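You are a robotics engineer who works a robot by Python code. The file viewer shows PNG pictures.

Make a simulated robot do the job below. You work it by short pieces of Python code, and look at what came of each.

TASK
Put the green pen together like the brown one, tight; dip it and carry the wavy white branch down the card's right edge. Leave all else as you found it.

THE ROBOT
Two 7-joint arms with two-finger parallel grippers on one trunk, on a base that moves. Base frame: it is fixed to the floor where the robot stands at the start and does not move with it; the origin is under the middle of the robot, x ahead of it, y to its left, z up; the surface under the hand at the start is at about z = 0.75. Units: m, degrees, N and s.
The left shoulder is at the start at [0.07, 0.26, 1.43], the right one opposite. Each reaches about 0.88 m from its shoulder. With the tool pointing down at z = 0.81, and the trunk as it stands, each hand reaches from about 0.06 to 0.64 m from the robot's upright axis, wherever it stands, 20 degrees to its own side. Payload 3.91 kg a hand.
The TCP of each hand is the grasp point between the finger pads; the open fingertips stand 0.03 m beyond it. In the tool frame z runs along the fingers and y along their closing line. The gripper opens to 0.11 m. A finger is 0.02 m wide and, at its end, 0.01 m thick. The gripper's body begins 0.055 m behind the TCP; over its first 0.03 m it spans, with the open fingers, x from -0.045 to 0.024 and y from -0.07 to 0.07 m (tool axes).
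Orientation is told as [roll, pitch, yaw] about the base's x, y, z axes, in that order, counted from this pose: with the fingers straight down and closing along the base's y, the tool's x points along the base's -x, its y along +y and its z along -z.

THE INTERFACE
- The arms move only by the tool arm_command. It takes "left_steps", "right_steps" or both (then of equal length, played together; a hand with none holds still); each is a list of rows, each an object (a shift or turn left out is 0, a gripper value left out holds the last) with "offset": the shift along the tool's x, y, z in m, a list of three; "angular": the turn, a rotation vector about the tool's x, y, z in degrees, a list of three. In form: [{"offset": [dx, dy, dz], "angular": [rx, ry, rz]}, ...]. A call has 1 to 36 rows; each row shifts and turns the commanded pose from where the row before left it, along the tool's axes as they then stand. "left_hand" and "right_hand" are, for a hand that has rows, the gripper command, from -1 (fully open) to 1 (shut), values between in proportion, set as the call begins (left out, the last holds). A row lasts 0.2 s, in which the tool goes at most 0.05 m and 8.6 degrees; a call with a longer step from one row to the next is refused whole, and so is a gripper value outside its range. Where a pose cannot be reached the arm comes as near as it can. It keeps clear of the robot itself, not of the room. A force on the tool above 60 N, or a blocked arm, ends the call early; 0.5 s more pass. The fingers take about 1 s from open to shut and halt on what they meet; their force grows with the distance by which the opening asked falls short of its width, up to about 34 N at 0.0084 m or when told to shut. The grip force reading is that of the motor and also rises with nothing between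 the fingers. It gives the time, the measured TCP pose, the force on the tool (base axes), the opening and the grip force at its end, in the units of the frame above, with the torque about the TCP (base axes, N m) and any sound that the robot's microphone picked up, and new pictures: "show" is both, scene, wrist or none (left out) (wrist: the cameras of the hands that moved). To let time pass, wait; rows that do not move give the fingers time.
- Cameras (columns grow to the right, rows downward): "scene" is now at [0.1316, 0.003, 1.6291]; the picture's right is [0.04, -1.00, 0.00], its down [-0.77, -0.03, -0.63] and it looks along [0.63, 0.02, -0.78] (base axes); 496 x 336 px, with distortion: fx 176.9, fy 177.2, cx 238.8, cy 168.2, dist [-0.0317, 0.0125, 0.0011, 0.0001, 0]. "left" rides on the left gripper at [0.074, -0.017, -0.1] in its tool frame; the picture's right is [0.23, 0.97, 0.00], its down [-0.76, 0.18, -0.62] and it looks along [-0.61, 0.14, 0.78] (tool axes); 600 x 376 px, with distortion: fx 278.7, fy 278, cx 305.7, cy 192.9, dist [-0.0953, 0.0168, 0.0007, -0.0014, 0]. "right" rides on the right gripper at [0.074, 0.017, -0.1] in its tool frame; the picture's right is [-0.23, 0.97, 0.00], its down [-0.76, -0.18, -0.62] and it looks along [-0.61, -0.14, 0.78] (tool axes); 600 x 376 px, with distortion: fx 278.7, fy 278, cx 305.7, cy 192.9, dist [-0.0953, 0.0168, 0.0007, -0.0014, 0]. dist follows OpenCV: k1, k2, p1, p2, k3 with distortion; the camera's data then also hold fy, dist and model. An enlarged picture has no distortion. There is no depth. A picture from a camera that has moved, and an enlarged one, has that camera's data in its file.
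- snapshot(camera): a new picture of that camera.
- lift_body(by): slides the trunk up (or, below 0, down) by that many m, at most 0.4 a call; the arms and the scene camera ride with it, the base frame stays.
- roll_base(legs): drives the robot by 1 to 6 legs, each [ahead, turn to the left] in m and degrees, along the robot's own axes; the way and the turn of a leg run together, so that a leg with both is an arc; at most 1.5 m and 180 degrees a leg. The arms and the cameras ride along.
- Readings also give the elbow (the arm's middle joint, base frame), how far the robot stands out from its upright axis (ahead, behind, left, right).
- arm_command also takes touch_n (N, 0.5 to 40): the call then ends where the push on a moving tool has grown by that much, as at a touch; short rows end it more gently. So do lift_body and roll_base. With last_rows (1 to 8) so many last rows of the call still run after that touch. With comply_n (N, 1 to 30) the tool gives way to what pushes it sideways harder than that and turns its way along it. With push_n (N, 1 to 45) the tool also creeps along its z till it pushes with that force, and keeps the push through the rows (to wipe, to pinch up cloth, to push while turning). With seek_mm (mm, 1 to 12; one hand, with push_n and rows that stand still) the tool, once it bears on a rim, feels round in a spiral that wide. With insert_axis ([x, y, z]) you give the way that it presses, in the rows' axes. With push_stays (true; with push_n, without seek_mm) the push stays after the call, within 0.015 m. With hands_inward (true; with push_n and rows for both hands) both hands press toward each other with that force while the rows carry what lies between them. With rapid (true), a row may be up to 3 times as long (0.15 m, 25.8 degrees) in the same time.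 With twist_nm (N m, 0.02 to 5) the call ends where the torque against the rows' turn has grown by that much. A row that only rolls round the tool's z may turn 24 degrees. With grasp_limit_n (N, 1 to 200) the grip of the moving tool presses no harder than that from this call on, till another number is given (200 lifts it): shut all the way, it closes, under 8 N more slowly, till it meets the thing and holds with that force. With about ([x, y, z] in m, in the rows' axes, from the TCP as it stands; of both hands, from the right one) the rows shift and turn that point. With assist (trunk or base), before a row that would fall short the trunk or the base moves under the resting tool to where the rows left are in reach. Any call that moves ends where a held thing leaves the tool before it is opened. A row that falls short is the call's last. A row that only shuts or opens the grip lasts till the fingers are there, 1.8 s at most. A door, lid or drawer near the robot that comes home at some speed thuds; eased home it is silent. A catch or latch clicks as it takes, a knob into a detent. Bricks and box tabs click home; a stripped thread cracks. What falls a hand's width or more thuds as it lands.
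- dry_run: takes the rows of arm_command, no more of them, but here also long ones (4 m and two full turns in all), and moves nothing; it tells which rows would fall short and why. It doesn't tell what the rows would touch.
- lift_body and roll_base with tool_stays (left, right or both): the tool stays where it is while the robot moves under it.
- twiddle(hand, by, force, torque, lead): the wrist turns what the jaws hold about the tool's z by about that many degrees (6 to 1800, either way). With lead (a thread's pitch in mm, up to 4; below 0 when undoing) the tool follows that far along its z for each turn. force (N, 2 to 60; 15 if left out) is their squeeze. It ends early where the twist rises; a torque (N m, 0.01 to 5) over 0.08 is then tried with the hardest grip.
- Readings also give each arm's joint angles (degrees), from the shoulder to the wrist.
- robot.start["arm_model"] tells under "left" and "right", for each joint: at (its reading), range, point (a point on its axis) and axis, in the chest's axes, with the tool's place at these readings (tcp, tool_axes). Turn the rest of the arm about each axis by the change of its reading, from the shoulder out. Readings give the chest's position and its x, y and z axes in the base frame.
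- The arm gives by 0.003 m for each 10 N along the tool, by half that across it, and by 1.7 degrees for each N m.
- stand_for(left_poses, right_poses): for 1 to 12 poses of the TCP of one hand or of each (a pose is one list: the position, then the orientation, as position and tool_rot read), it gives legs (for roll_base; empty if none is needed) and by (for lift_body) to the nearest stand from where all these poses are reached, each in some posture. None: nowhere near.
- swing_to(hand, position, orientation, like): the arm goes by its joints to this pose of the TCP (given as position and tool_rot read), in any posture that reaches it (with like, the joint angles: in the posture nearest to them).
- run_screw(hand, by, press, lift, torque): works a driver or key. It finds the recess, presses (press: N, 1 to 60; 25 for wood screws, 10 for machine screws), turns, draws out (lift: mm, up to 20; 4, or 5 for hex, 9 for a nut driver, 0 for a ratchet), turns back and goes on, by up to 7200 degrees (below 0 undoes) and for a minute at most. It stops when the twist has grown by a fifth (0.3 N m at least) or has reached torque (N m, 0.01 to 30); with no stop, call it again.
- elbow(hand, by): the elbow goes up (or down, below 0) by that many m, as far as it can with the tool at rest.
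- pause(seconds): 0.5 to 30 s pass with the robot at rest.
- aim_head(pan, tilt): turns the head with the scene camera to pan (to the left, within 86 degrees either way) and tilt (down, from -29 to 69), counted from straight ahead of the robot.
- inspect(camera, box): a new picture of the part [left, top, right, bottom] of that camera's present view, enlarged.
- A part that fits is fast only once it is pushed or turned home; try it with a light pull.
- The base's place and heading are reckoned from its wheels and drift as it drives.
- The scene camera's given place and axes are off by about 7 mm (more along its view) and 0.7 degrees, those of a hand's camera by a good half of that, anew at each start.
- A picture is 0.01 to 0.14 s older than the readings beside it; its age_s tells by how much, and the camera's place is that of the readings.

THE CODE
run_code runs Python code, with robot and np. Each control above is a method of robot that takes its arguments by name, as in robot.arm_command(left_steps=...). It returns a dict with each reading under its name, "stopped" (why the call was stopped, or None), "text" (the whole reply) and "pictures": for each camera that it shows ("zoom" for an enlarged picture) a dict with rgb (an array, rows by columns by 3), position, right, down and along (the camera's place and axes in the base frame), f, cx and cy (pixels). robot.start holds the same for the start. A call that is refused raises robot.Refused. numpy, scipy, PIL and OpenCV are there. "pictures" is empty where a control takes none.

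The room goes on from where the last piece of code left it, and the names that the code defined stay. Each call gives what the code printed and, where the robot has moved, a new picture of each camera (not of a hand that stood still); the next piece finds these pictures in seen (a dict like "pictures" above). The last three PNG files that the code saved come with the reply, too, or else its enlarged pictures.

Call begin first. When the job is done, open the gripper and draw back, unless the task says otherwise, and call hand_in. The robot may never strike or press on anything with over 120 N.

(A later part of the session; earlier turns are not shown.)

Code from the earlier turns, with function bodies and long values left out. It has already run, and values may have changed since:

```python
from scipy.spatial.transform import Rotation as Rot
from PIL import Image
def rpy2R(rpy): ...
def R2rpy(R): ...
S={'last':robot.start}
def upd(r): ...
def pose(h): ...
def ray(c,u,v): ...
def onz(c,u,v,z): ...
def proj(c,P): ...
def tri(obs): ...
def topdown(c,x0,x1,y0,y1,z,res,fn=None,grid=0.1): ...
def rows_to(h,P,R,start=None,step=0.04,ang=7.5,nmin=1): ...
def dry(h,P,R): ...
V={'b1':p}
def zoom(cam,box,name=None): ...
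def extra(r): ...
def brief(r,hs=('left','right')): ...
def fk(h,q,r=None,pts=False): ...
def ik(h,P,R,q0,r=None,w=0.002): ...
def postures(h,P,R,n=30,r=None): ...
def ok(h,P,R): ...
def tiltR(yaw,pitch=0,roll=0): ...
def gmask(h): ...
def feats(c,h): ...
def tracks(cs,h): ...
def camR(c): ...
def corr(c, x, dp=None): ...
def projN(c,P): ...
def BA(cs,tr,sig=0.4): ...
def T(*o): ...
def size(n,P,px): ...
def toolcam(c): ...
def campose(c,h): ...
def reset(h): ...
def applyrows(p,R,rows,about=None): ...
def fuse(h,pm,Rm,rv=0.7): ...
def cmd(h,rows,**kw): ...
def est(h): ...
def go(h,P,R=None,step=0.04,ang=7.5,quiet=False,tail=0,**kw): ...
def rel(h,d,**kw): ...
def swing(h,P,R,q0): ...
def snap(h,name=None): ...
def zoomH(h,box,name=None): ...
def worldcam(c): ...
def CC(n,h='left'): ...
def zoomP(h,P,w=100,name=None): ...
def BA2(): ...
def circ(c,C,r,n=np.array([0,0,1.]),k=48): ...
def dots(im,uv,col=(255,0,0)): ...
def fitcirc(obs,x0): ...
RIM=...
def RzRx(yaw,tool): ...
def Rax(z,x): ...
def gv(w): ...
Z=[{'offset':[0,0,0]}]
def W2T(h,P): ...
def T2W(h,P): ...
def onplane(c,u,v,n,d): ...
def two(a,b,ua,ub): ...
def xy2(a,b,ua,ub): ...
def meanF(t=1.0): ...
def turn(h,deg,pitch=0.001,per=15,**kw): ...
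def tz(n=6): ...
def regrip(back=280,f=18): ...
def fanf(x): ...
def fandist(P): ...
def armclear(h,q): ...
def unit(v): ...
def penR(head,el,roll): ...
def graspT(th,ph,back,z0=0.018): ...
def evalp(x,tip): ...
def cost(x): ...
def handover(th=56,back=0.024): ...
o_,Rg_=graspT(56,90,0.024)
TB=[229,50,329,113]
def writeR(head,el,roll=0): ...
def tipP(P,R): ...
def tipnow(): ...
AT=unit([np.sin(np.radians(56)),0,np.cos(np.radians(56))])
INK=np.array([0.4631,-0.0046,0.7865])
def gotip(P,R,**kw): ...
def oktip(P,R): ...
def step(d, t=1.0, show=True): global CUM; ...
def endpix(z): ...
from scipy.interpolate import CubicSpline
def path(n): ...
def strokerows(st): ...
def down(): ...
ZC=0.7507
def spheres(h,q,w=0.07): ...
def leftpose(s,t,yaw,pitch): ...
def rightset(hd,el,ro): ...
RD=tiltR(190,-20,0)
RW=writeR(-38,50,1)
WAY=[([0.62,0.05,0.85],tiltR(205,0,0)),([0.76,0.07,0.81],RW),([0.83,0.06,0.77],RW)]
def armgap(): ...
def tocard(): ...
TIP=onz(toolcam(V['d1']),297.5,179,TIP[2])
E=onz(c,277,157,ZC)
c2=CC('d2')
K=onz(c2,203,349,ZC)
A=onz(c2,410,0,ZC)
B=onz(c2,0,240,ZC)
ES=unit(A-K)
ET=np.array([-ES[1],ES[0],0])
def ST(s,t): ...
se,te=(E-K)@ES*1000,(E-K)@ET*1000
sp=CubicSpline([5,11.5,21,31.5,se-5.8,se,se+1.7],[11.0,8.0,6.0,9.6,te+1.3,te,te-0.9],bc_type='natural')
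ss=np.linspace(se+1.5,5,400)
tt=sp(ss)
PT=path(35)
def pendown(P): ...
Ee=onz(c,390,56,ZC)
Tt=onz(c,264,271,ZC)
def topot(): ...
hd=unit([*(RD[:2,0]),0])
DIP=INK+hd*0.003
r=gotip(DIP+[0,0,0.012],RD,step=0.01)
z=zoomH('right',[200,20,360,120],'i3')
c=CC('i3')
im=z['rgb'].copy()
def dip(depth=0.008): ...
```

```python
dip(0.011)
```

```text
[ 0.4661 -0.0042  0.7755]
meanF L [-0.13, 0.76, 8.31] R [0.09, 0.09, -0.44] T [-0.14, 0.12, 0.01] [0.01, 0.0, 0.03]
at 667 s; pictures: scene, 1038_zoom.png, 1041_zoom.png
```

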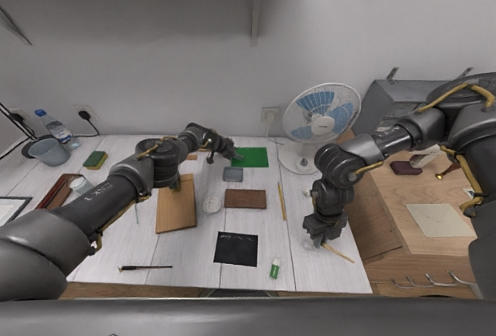

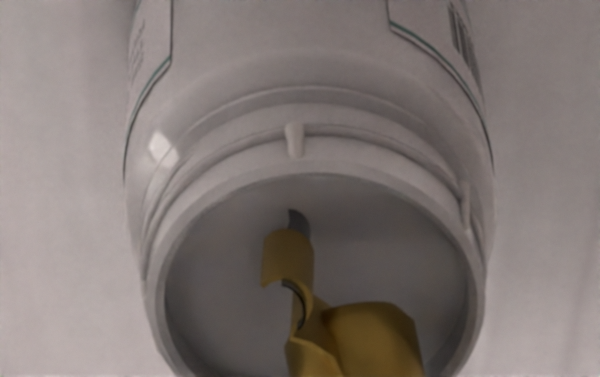

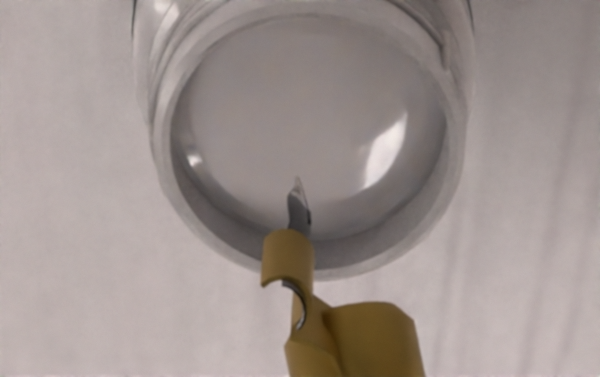

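```python
gotip([0.50,0.0,0.84],RD,quiet=True)
tocard()
gotip(ST(*PT[0])+[0,0,0.002],RW,step=0.002,quiet=True)
zoomH('right',TB,'d5');print(proj(CC('d5'),E),tipnow())
```

```text
[99.4, 26.7, -119.6, 123.4, -63.9, -6.3, -29.6] 0.124 0.242
[95.0, -10.3, -138.2, 95.6, -75.9, -20.9, -37.3] 0.106 0.086
[86.3, -7.2, -134.8, 72.3, -71.0, -23.8, -60.3] 0.056 0.034
[80.0, -6.2, -127.5, 55.7, -68.5, -27.1, -77.3] 0.034 0.014 [-0.6, 1.4, 8.9]
[271.4338 182.6577] [0.8733 0.0498 0.7527]
at 676 s; pictures: scene, right, 1053_zoom.png
```

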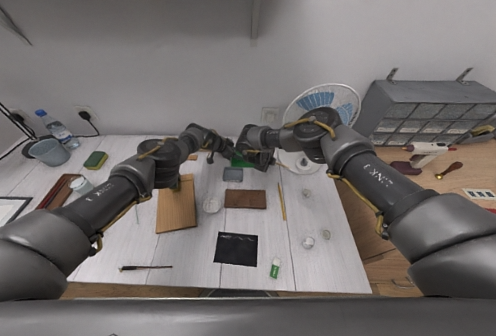

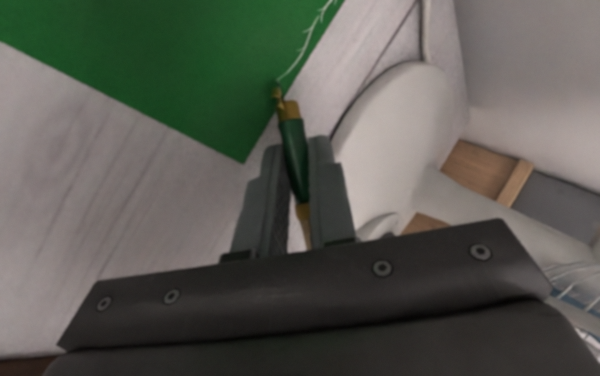

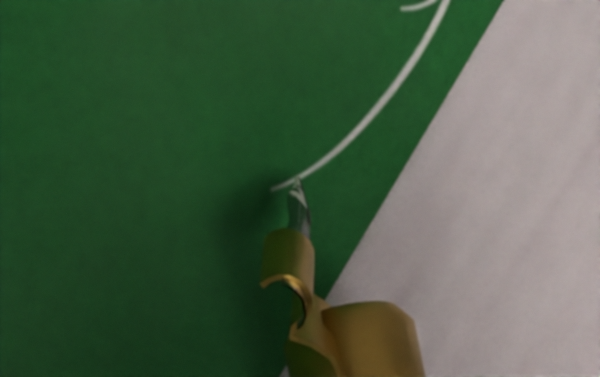

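```python
E2=onz(CC('d5'),271,189,ZC);K=K+(E2-E);E=E2;print(E,K)
P=ST(*PT[0])
gotip(P+[0,0,0.0008],RW,step=0.001,quiet=True);gotip(P+[0,0,0.0],RW,step=0.001,quiet=True)
for i in range(8):
    r=upd(robot.pause(seconds=0.5));F=r['right_mean force'];print('  F',F,tipnow())
    if F[2]>0.05: break
    cmd('right',[{'offset':np.array(down())*0.0003}])
r=cmd('right',strokerows(PT),push_n=1.3,insert_axis=down());brief(r,['right']);print(tipnow(),ST(*PT[-1]))
rel('right',[0,0,0.006],step=0.003,quiet=True)
gotip([0.82,0.06,0.768],RW,quiet=True)
zoomH('right',[210,0,390,113],'res1');
```

```text
[0.8715 0.0506 0.7507] [0.8235 0.0453 0.7507]
  F [-0.1, 0.29, -0.06] [0.873  0.0497 0.7507]
  F [-0.13, 0.1, 0.16] [0.8732 0.0497 0.7502]
right p [0.7867, 0.0506, 0.7935] rot [40.6, -6.2, -131.8] F [0.7, -1.3, 1.9] T [0.0, -0.16, -0.04] w 0.0125 gf 33.9 q [79.9, -3.9, -126.2, 67.2, -74.0, -32.5, -67.0]
  >> right joints allow a turn about the tool's z of: [250.0, -110.0]
[0.8311 0.054  0.7495] [0.83   0.0555 0.7507]
at 688 s; pictures: scene, right, 1063_zoom.png
```

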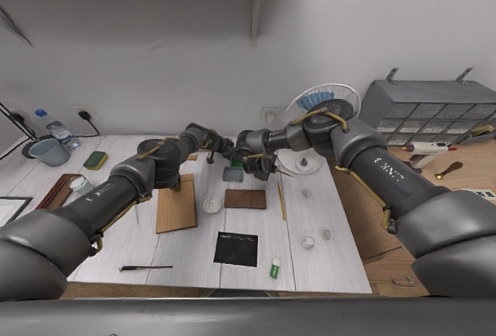

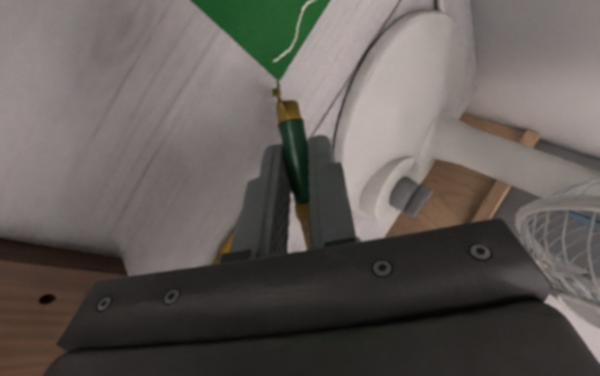

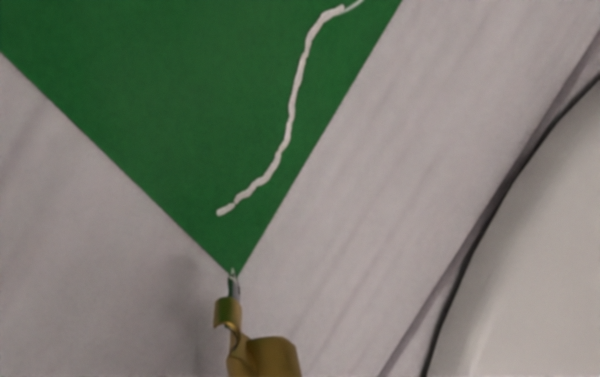

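```python
gotip([0.845,0.035,0.766],RW,quiet=True);print(armclear('right',S['last']['right_joint angles']).min())
zoomH('right',[170,0,370,125],'res2')
a=topdown(CC('res1'),0.81,0.92,0.025,0.085,ZC,0.00015,grid=0.01);b=topdown(CC('res2'),0.81,0.92,0.025,0.085,ZC,0.00015,grid=0.01)
Image.fromarray(np.hstack([a,b])).save('o.png')
```

```text
0.033
at 689 s; pictures: scene, right, o.png
```

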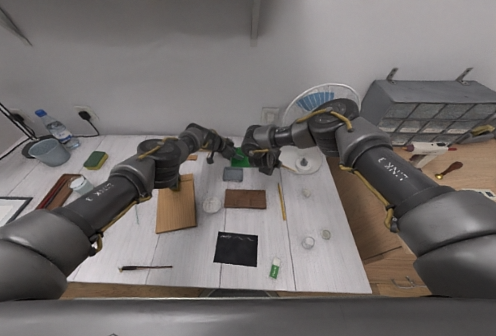

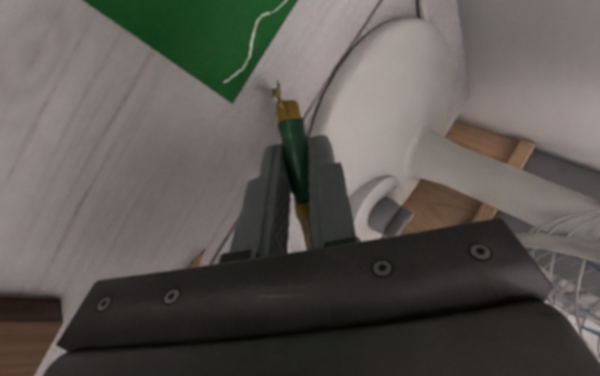

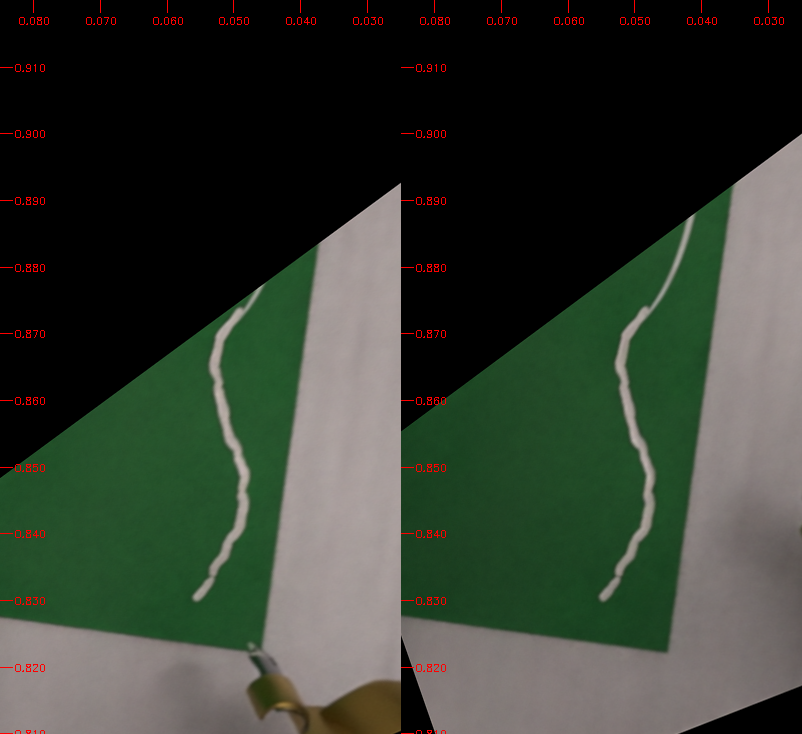

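```python
for P,R in WAY[::-1]:
    r=gotip(P,R,quiet=True,step=0.03);assert not r['stopped']
K0=np.array([0.8416,0.0409,ZC]);Kn=np.array([0.8228,0.0453,ZC]);Rz=Rot.from_euler('z',4.2,degrees=True).as_matrix()
p,R=est('left');p2=K0+Rz@(p-Kn);R2=Rz@R;print(p2-p,ok('left',p2,R2))
cl=snap('left','lb');c=CC('lb');print(onz(c,125,146,ZC),onz(c,169,30,ZC),onz(c,421,163,ZC))
```

```text
[0.0075 0.0022 0.    ] True
[0.8263 0.0605 0.7507] [0.8483 0.2298 0.7507] [0.974  0.2117 0.7507]
at 693 s; pictures: scene, right
```

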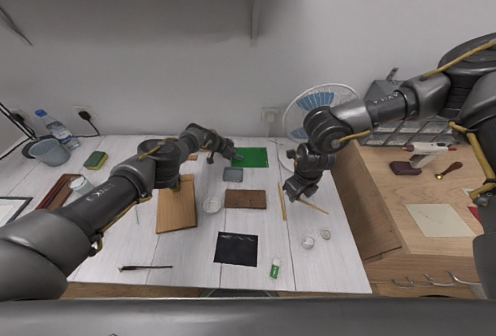

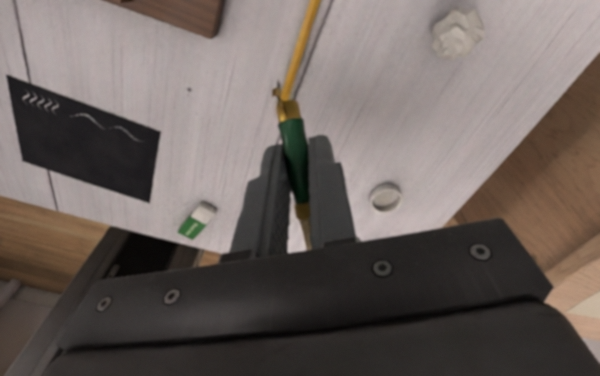

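```python
rel('left',[0,0,0.0012],quiet=True);meanF(0.6)
r=go('left',p2+[0.0005,0,0.0012],R2,step=0.001,ang=0.5);meanF(0.6)
a=snap('left','lb2')['rgb']
r=rel('left',[0,0,0.012],step=0.002,quiet=True)
go('left',[0.87,0.205,0.85],tiltR(-70,-30,0),quiet=True,grip=-1)
Image.fromarray(np.hstack([V['lb']['rgb'][:230],a[:230]])).save('o.png')
snap('left','lb3');topdown(CC('lb3'),0.81,1.01,0.01,0.25,ZC,0.0004,'card2.png',grid=0.02);
```

```text
meanF L [0.69, 0.98, 6.35] R [-0.16, -0.1, -0.29] T [-0.1, 0.11, 0.0] [-0.04, -0.03, 0.03]
left p [0.9257, 0.1983, 0.7798] rot [0.0, -42.3, -65.9] F [-2.4, 2.4, 10.2] T [-0.11, -0.04, -0.14] w 0.0601 gf 0.1 q [67.1, -5.3, -104.6, 16.3, -26.0, 24.9, 67.8]
  >> left joints allow a turn about the tool's z of: [280.0, -100.0]
meanF L [-2.71, 0.17, 7.33] R [0.04, -0.07, -0.15] T [-0.05, -0.03, -0.05] [0.03, -0.03, -0.01]
at 700 s; pictures: scene, left, o.png, card2.png
```

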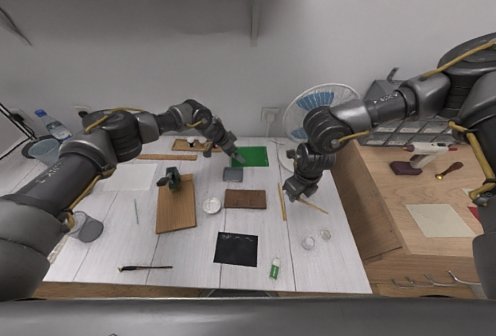

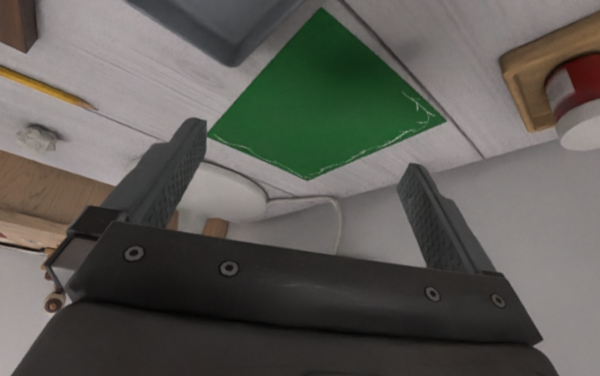

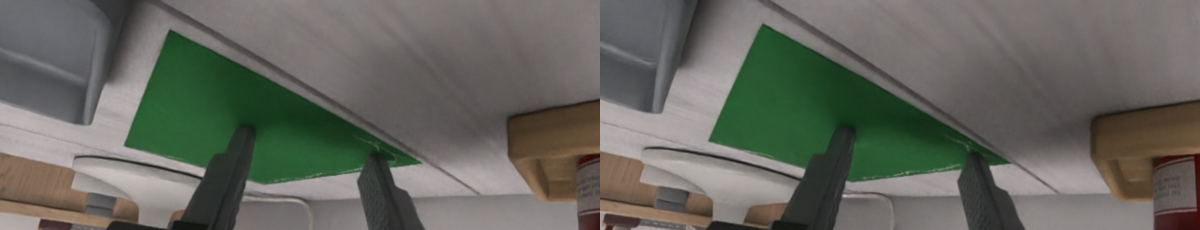

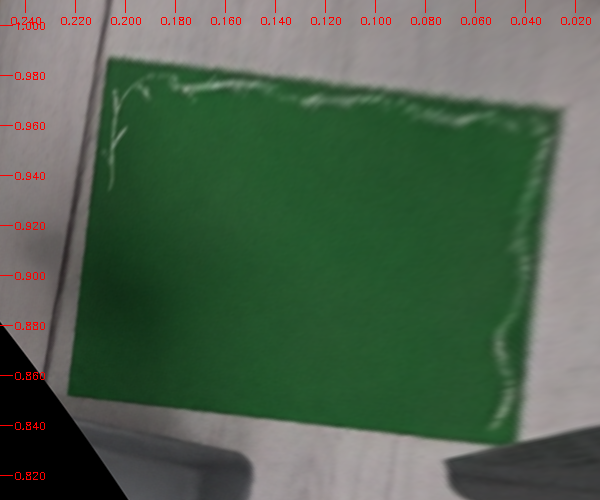

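```python
go('right',[0.54,-0.02,0.92],tiltR(200,0,0),quiet=True)
go('left',[0.74,0.21,0.90],tiltR(-75,-20,0),quiet=True)
if ok('left',[0.655,0.22,0.85],tiltR(-100,-15,0)):
    go('left',[0.655,0.22,0.85],tiltR(-100,-15,0));zoomP('left',[0.652,0.20,0.776],150,'v1')
    go('left',[0.63,0.21,0.86],tiltR(-45,-15,0));zoomP('left',[0.652,0.20,0.776],170,'v2')
```

```text
left p [0.6533, 0.221, 0.8517] rot [-0.2, -14.7, -100.1] F [0.4, -0.2, 0.1] T [0.03, 0.0, 0.02] w 0.1101 gf 0.1 q [80.3, 9.9, -101.8, 97.3, -63.0, -9.2, 81.8]
  >> left joints allow a turn about the tool's z of: [270.0, -90.0]
left p [0.6297, 0.2096, 0.8586] rot [-0.1, -15.3, -44.5] F [0.1, 0.1, 0.6] T [0.01, 0.02, -0.02] w 0.1101 gf 0.1 q [82.1, 2.8, -104.4, 106.4, -71.2, -25.5, 154.3]
  >> left joints allow a turn about the tool's z of: [340.0, -20.0]
at 705 s; pictures: scene, right, left, 1088_zoom.png, 1091_zoom.png
```

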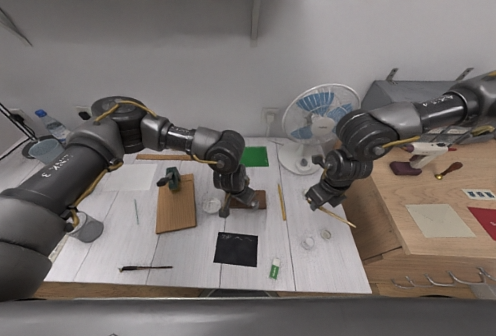

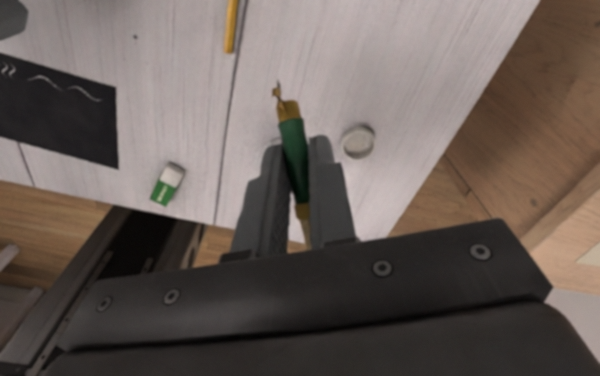

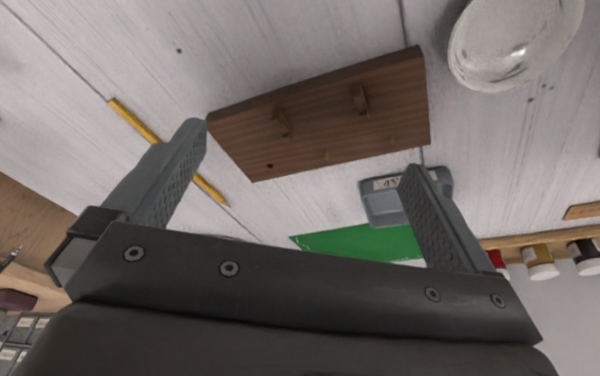

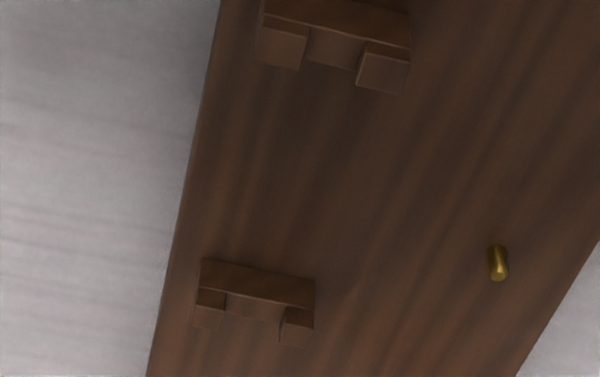

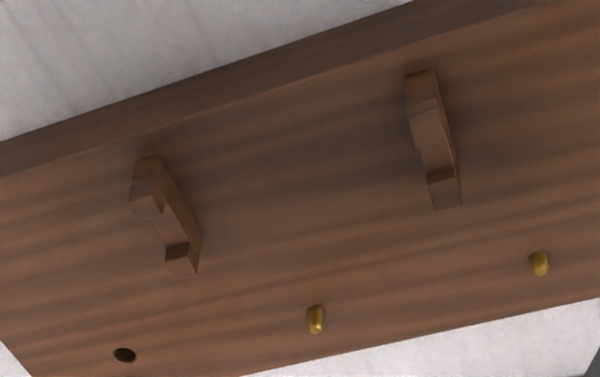

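```python
a=T(('v1',283,322),('v2',188,256));b=T(('v1',279,343),('v2',165,262));c_=T(('v1',364,52),('v2',455,178));d_=T(('v1',355,85),('v2',428,184));print(a,b,c_,d_)
z1=(a[0][2]+b[0][2])/2;z2=(c_[0][2]+d_[0][2])/2;c=CC('v1')
n1=(onz(c,224,310,z1)+onz(c,218,330,z1))/2;f1=(onz(c,283,322,z1)+onz(c,279,343,z1))/2
n2=(onz(c,307,37,z2)+onz(c,299,69,z2))/2;f2=(onz(c,364,52,z2)+onz(c,355,85,z2))/2
R1=(n1+f1)/2;R2_=(n2+f2)/2;print(R1,np.linalg.norm(n1-f1),R2_,np.linalg.norm(n2-f2),np.linalg.norm(R1-R2_))
go('left',[0.58,0.26,0.95],tiltR(-80,-25,0),quiet=True)
go('left',[0.53,0.40,1.0],tiltR(-100,-25,0))
for yaw in (80,260):
    R=tiltR(yaw,34,0);P=np.array([0.65,0.2,0.80]);q,e=ik('right',P,R,[85,0,-120,90,-60,0,170-yaw]);print(yaw,R@AT,q.round(0),e)
```

```text
(array([0.651 , 0.1737, 0.7822]), array([0.15, 0.15])) (array([0.6504, 0.1678, 0.7818]), array([0.4, 0.4])) (array([0.6602, 0.2315, 0.7815]), array([0.12, 0.12])) (array([0.6593, 0.2261, 0.7814]), array([0.42, 0.42]))
[0.6449 0.1715 0.782 ] 0.01199010624746029 [0.6555 0.2295 0.7814] 0.008982142337687593 0.05891285909393459
left p [0.5518, 0.3427, 0.9797] rot [-0.2, -25.0, -92.1] F [-0.3, -0.2, 0.0] T [0.01, -0.03, 0.0] w 0.1101 gf 0.0 q [114.1, 26.1, -128.7, 143.7, -32.3, -16.4, 108.3]
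  >> left hand out of reach, approached as far as the arm can: row 3 (row 3: joint 4 at its end (1 is at the shoulder); short by 0.024 m and 3.0 degrees)
  >> left joints allow a turn about the tool's z of: [280.0, -60.0]
80 [-0.1736 -0.9848  0.    ] [  83.  -21. -128.   67.  -82.    8.   91.] 2.735260060278223
260 [0.1736 0.9848 0.    ] [  76.   22. -114.  100.  -29.   -9. -109.] 0.0008760342917702854
at 708 s; pictures: scene, left
```

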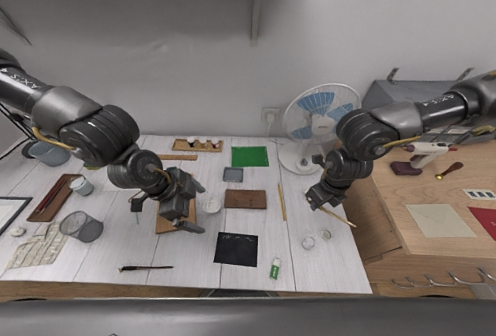

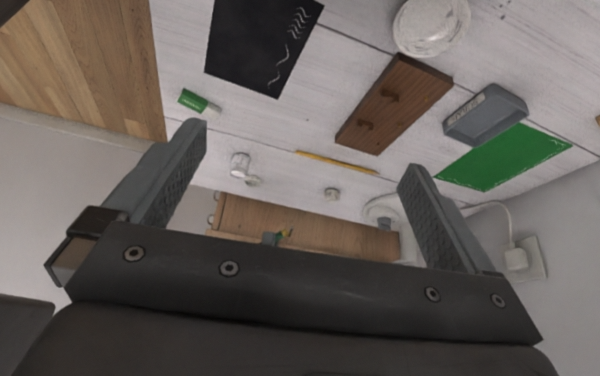

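```python
RS=unit([*(R2_-R1)[:2],0]);yawP=np.degrees(np.arctan2(RS[1],RS[0]))+180;RPl=tiltR(yawP,37,0);print(yawP,RPl@AT)
FT=o_+np.array([-0.0007,0,0.001])
FW=np.array([R2_[0],R2_[1],0.7868])+RS*0.001
PPl=FW-RPl@FT;print(PPl)
go('right',[0.60,0.10,0.90],tiltR(235,15,0),quiet=True)
assert ok('right',PPl+[0,0,0.04],RPl)
go('right',PPl+[0,0,0.04],RPl,quiet=True);print(ok('right',PPl,RPl))
r=go('right',PPl+[0,0,0.006],RPl,step=0.005,touch_n=2.5)
z=zoomH('right',[215,55,385,225],'pl1');zoomP('left',(R1+R2_)/2,130,'pl2');zoom('scene',[205,165,285,218]);
```

```text
259.6465528777212 [0.1795 0.9824 0.0523]
[0.6494 0.1962 0.8011]
True
right p [0.6477, 0.1978, 0.8077] rot [0.1, 36.6, -100.1] F [-0.4, 0.0, -0.2] T [0.01, 0.01, 0.02] w 0.0124 gf 34.0 q [74.7, 24.0, -113.3, 101.4, -27.0, -8.7, -110.8]
  >> right joints allow a turn about the tool's z of: [300.0, -70.0]
at 715 s; pictures: scene, right, 1101_zoom.png, 1103_zoom.png, 1104_zoom.png
```

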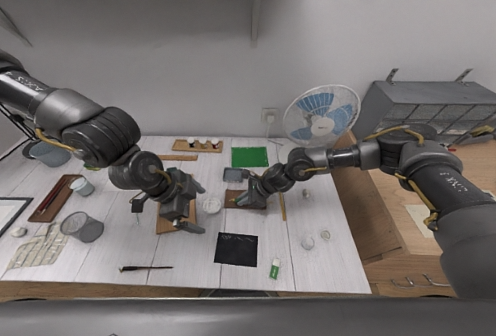

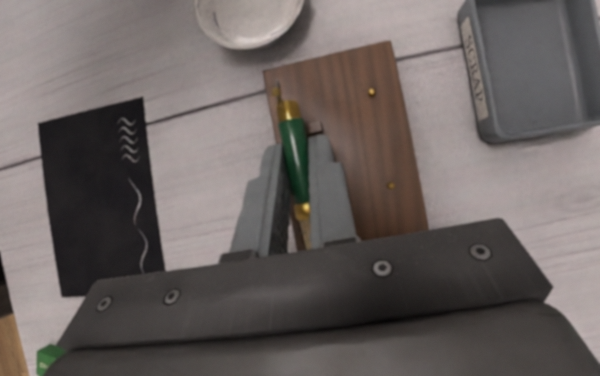

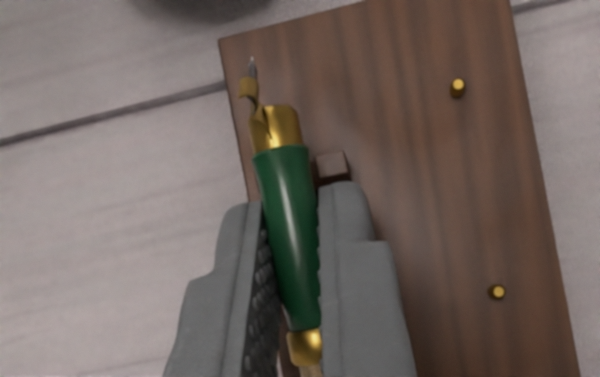

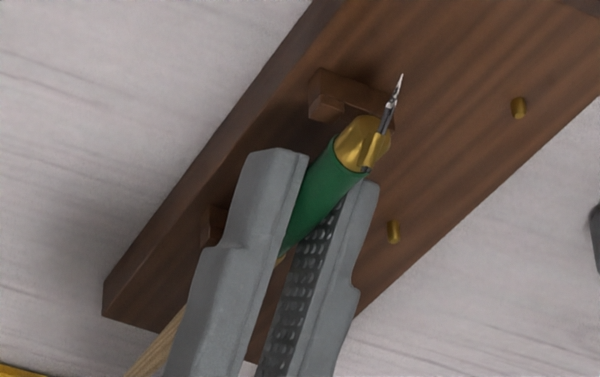

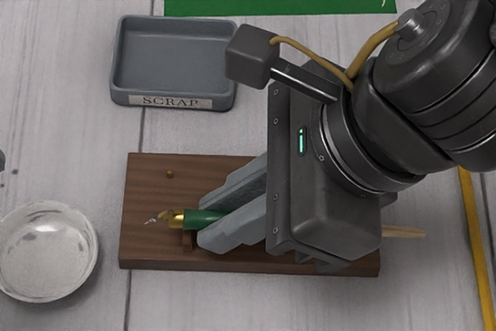

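```python
c=CC('pl1');NS=np.array([RS[1],-RS[0],0])
inner=(onz(c,315,155,0.7815)+onz(c,319,178,0.7815))/2;R2m=inner-NS*0.0045
fw=onz(c,280.5,152,T2W('right',FT)[2]);rg=onz(c,304,343,T2W('right',FT-AT*0.046)[2]);print(R2m,R2_,fw,T2W('right',FT),np.degrees(np.arctan2(*(fw-rg)[1::-1])))
d=R2m+RS*0.0005-fw;d[2]=0;print(d*1000)
rel('right',d,quiet=True)
z0=est('right')[0][2]
r=rel('right',[0,0,-0.009],step=0.0007,touch_n=1.5);print((est('right')[0][2]-z0)*1000);meanF()
zoomH('right',[215,55,385,225],'pl1');zoomP('left',(R1+R2_)/2,130,'pl2');
```

```text
[0.6569 0.2282 0.7815] [0.6555 0.2295 0.7814] [0.6551 0.2313 0.7929] [0.6549 0.2311 0.7929] 75.39780721786165
[ 1.8525 -2.6257  0.    ]
right p [0.6514, 0.1953, 0.7998] rot [0.1, 36.8, -100.2] F [0.0, 1.3, 1.8] T [0.03, -0.03, 0.02] w 0.0124 gf 34.4 q [74.0, 23.9, -113.5, 99.8, -26.4, -8.0, -111.9]
  >> right joints allow a turn about the tool's z of: [310.0, -70.0]
  >> stopped in row 13 (right hand): the force on the tool changed by as much as was asked; the commanded pose now lies on the row's line, as far along as the tool got
STOPPED stopped in row 13 (right hand): the force on the tool changed by as much as was asked; the commanded pose now lies on the row's line, as far along as the tool got
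-7.275355415942819
meanF L [-0.1, 0.16, -0.36] R [-0.3, 0.38, 0.37] T [0.0, -0.01, 0.03] [0.0, 0.01, 0.03]
at 719 s; pictures: scene, right, 1109_zoom.png, 1111_zoom.png
```

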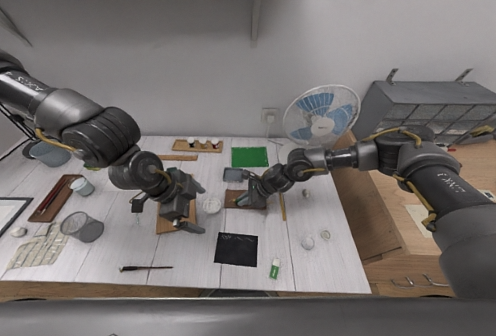

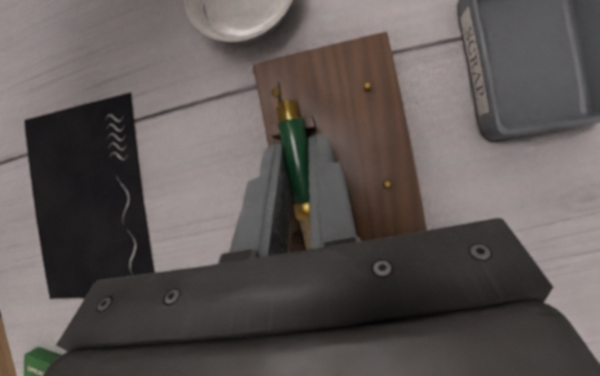

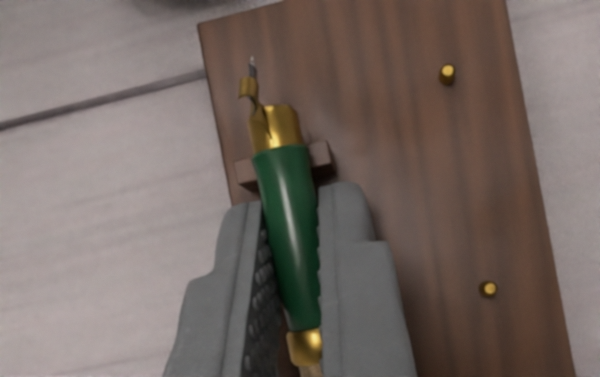

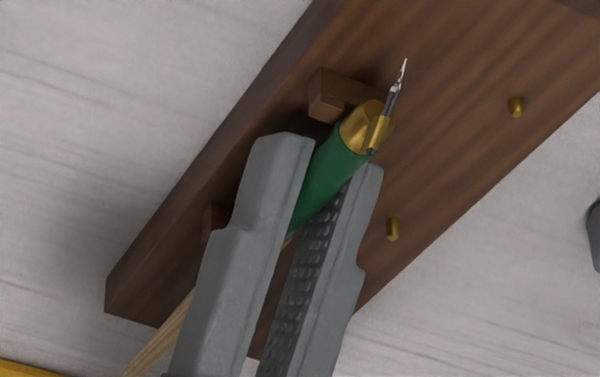

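```python
z=zoomP('left',R1-RS*0.04,150,'pl3');c=CC('pl3');im=z['rgb'].copy()
dots(im,projN(c,np.array([T2W('right',FT-AT*t) for t in np.arange(0,0.158,0.006)])))
a=im
z=zoom('scene',[215,170,295,223]);Image.fromarray(a).save('o.png');print(T2W('right',FT),T2W('right',FT-AT*0.0595),R1)
zoomH('right',[260,180,350,260],'pl4');im=V['pl4']['rgb'].copy();c=CC('pl4')
dots(im,projN(c,np.array([T2W('right',FT-AT*t) for t in np.arange(0.04,0.08,0.003)])));dots(im,projN(c,np.array([R1+NS*0.006,R1-NS*0.006])),(0,255,255));Image.fromarray(im).save('o2.png')
```

```text
[0.6576 0.2295 0.7853] [0.647  0.1711 0.7824] [0.6449 0.1715 0.782 ]
at 719 s; pictures: o.png, o2.png
```

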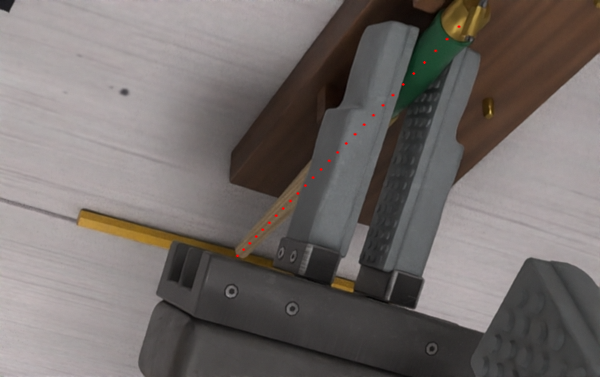

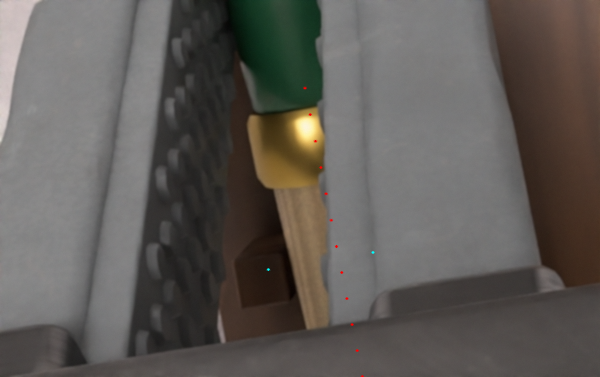

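```python
r=cmd('right',Z*6,grip=gv(0.018));extra(r);r=upd(robot.pause(seconds=1.5));extra(r)
zoomH('right',[215,55,385,225],'pl5')
r=cmd('right',Z*4,grip=gv(0.04));extra(r);r=upd(robot.pause(seconds=1.5));extra(r)
zoomH('right',[200,55,400,255],'pl6');zoomP('left',(R1+R2_)/2,130,'pl2');
```

```text
>> right joints allow a turn about the tool's z of: [310.0, -70.0]
  >> right joints allow a turn about the tool's z of: [310.0, -70.0]
at 725 s; pictures: scene, right, 1119_zoom.png, 1122_zoom.png, 1124_zoom.png
```

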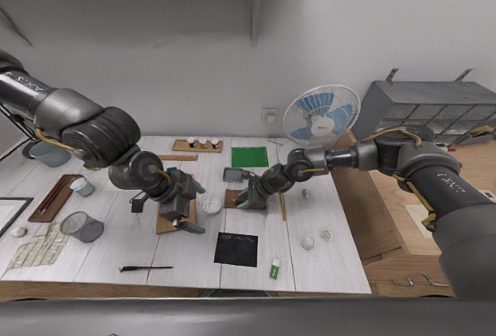

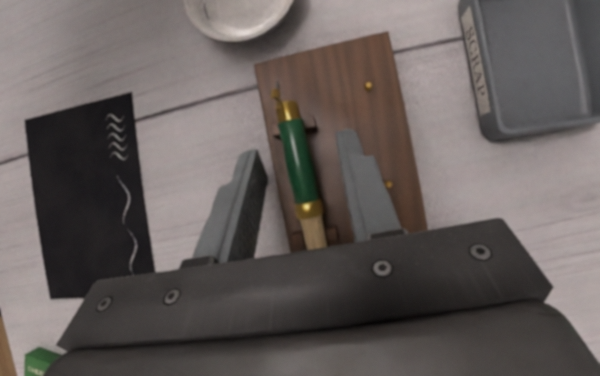

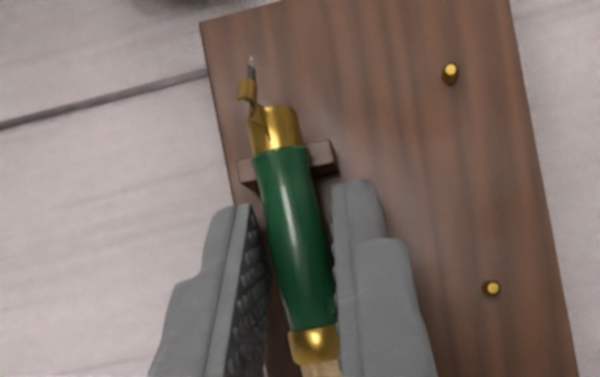

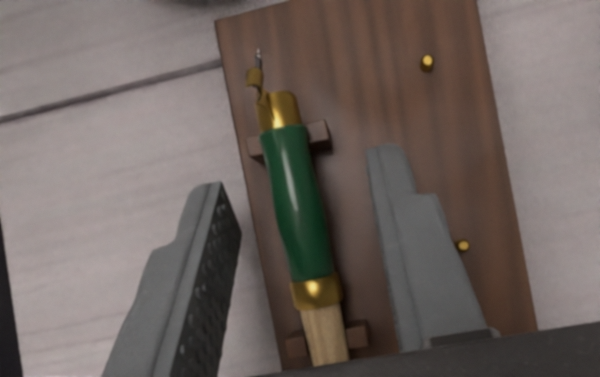

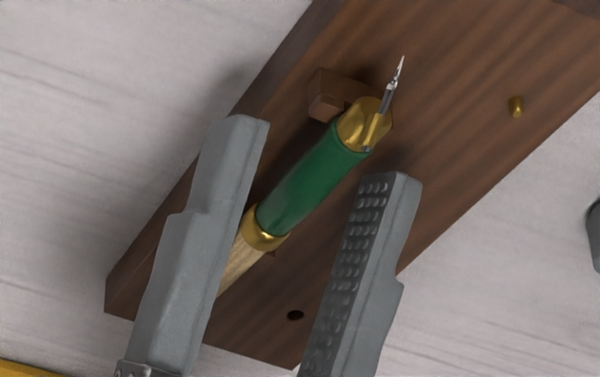

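```python
rel('right',[0,0,0.05],step=0.01,quiet=True)
zoomH('right',[190,20,410,230],'fin0')
go('right',[0.58,0.06,0.92],tiltR(200,0,0),quiet=True)
go('right',[0.55,-0.03,0.93],tiltR(150,0,0),quiet=True,grip=-1)
r=upd(robot.pause(seconds=8));extra(r)
zoom('scene',[212,175,288,226]);zoom('scene',[222,138,282,178]);zoom('scene',[100,120,350,287]);
```

```text
at 739 s; pictures: scene, right, 1131_zoom.png, 1132_zoom.png, 1133_zoom.png
```

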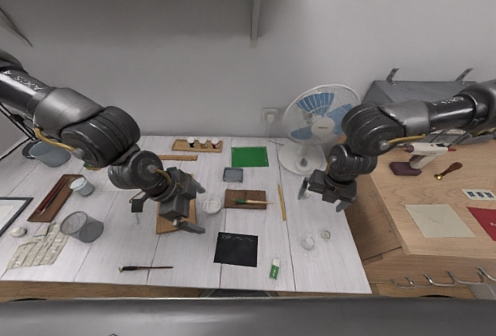

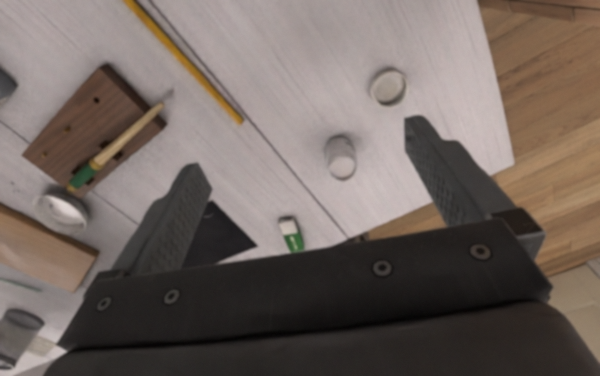

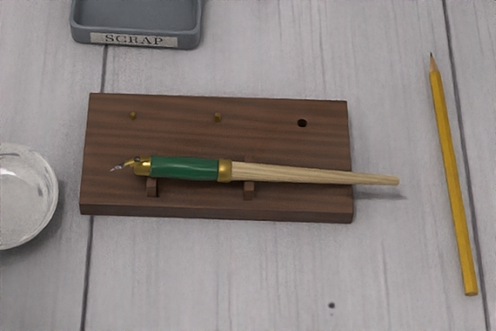

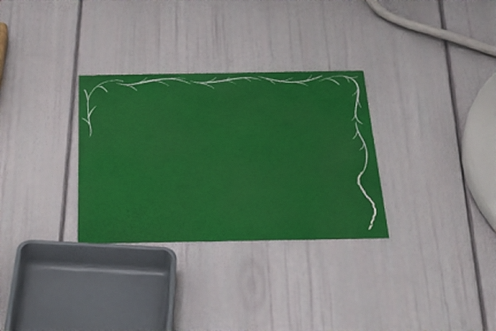

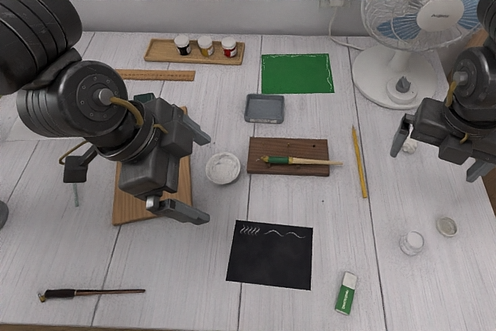

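Request:
hand_in()

```text
Handed in.
```

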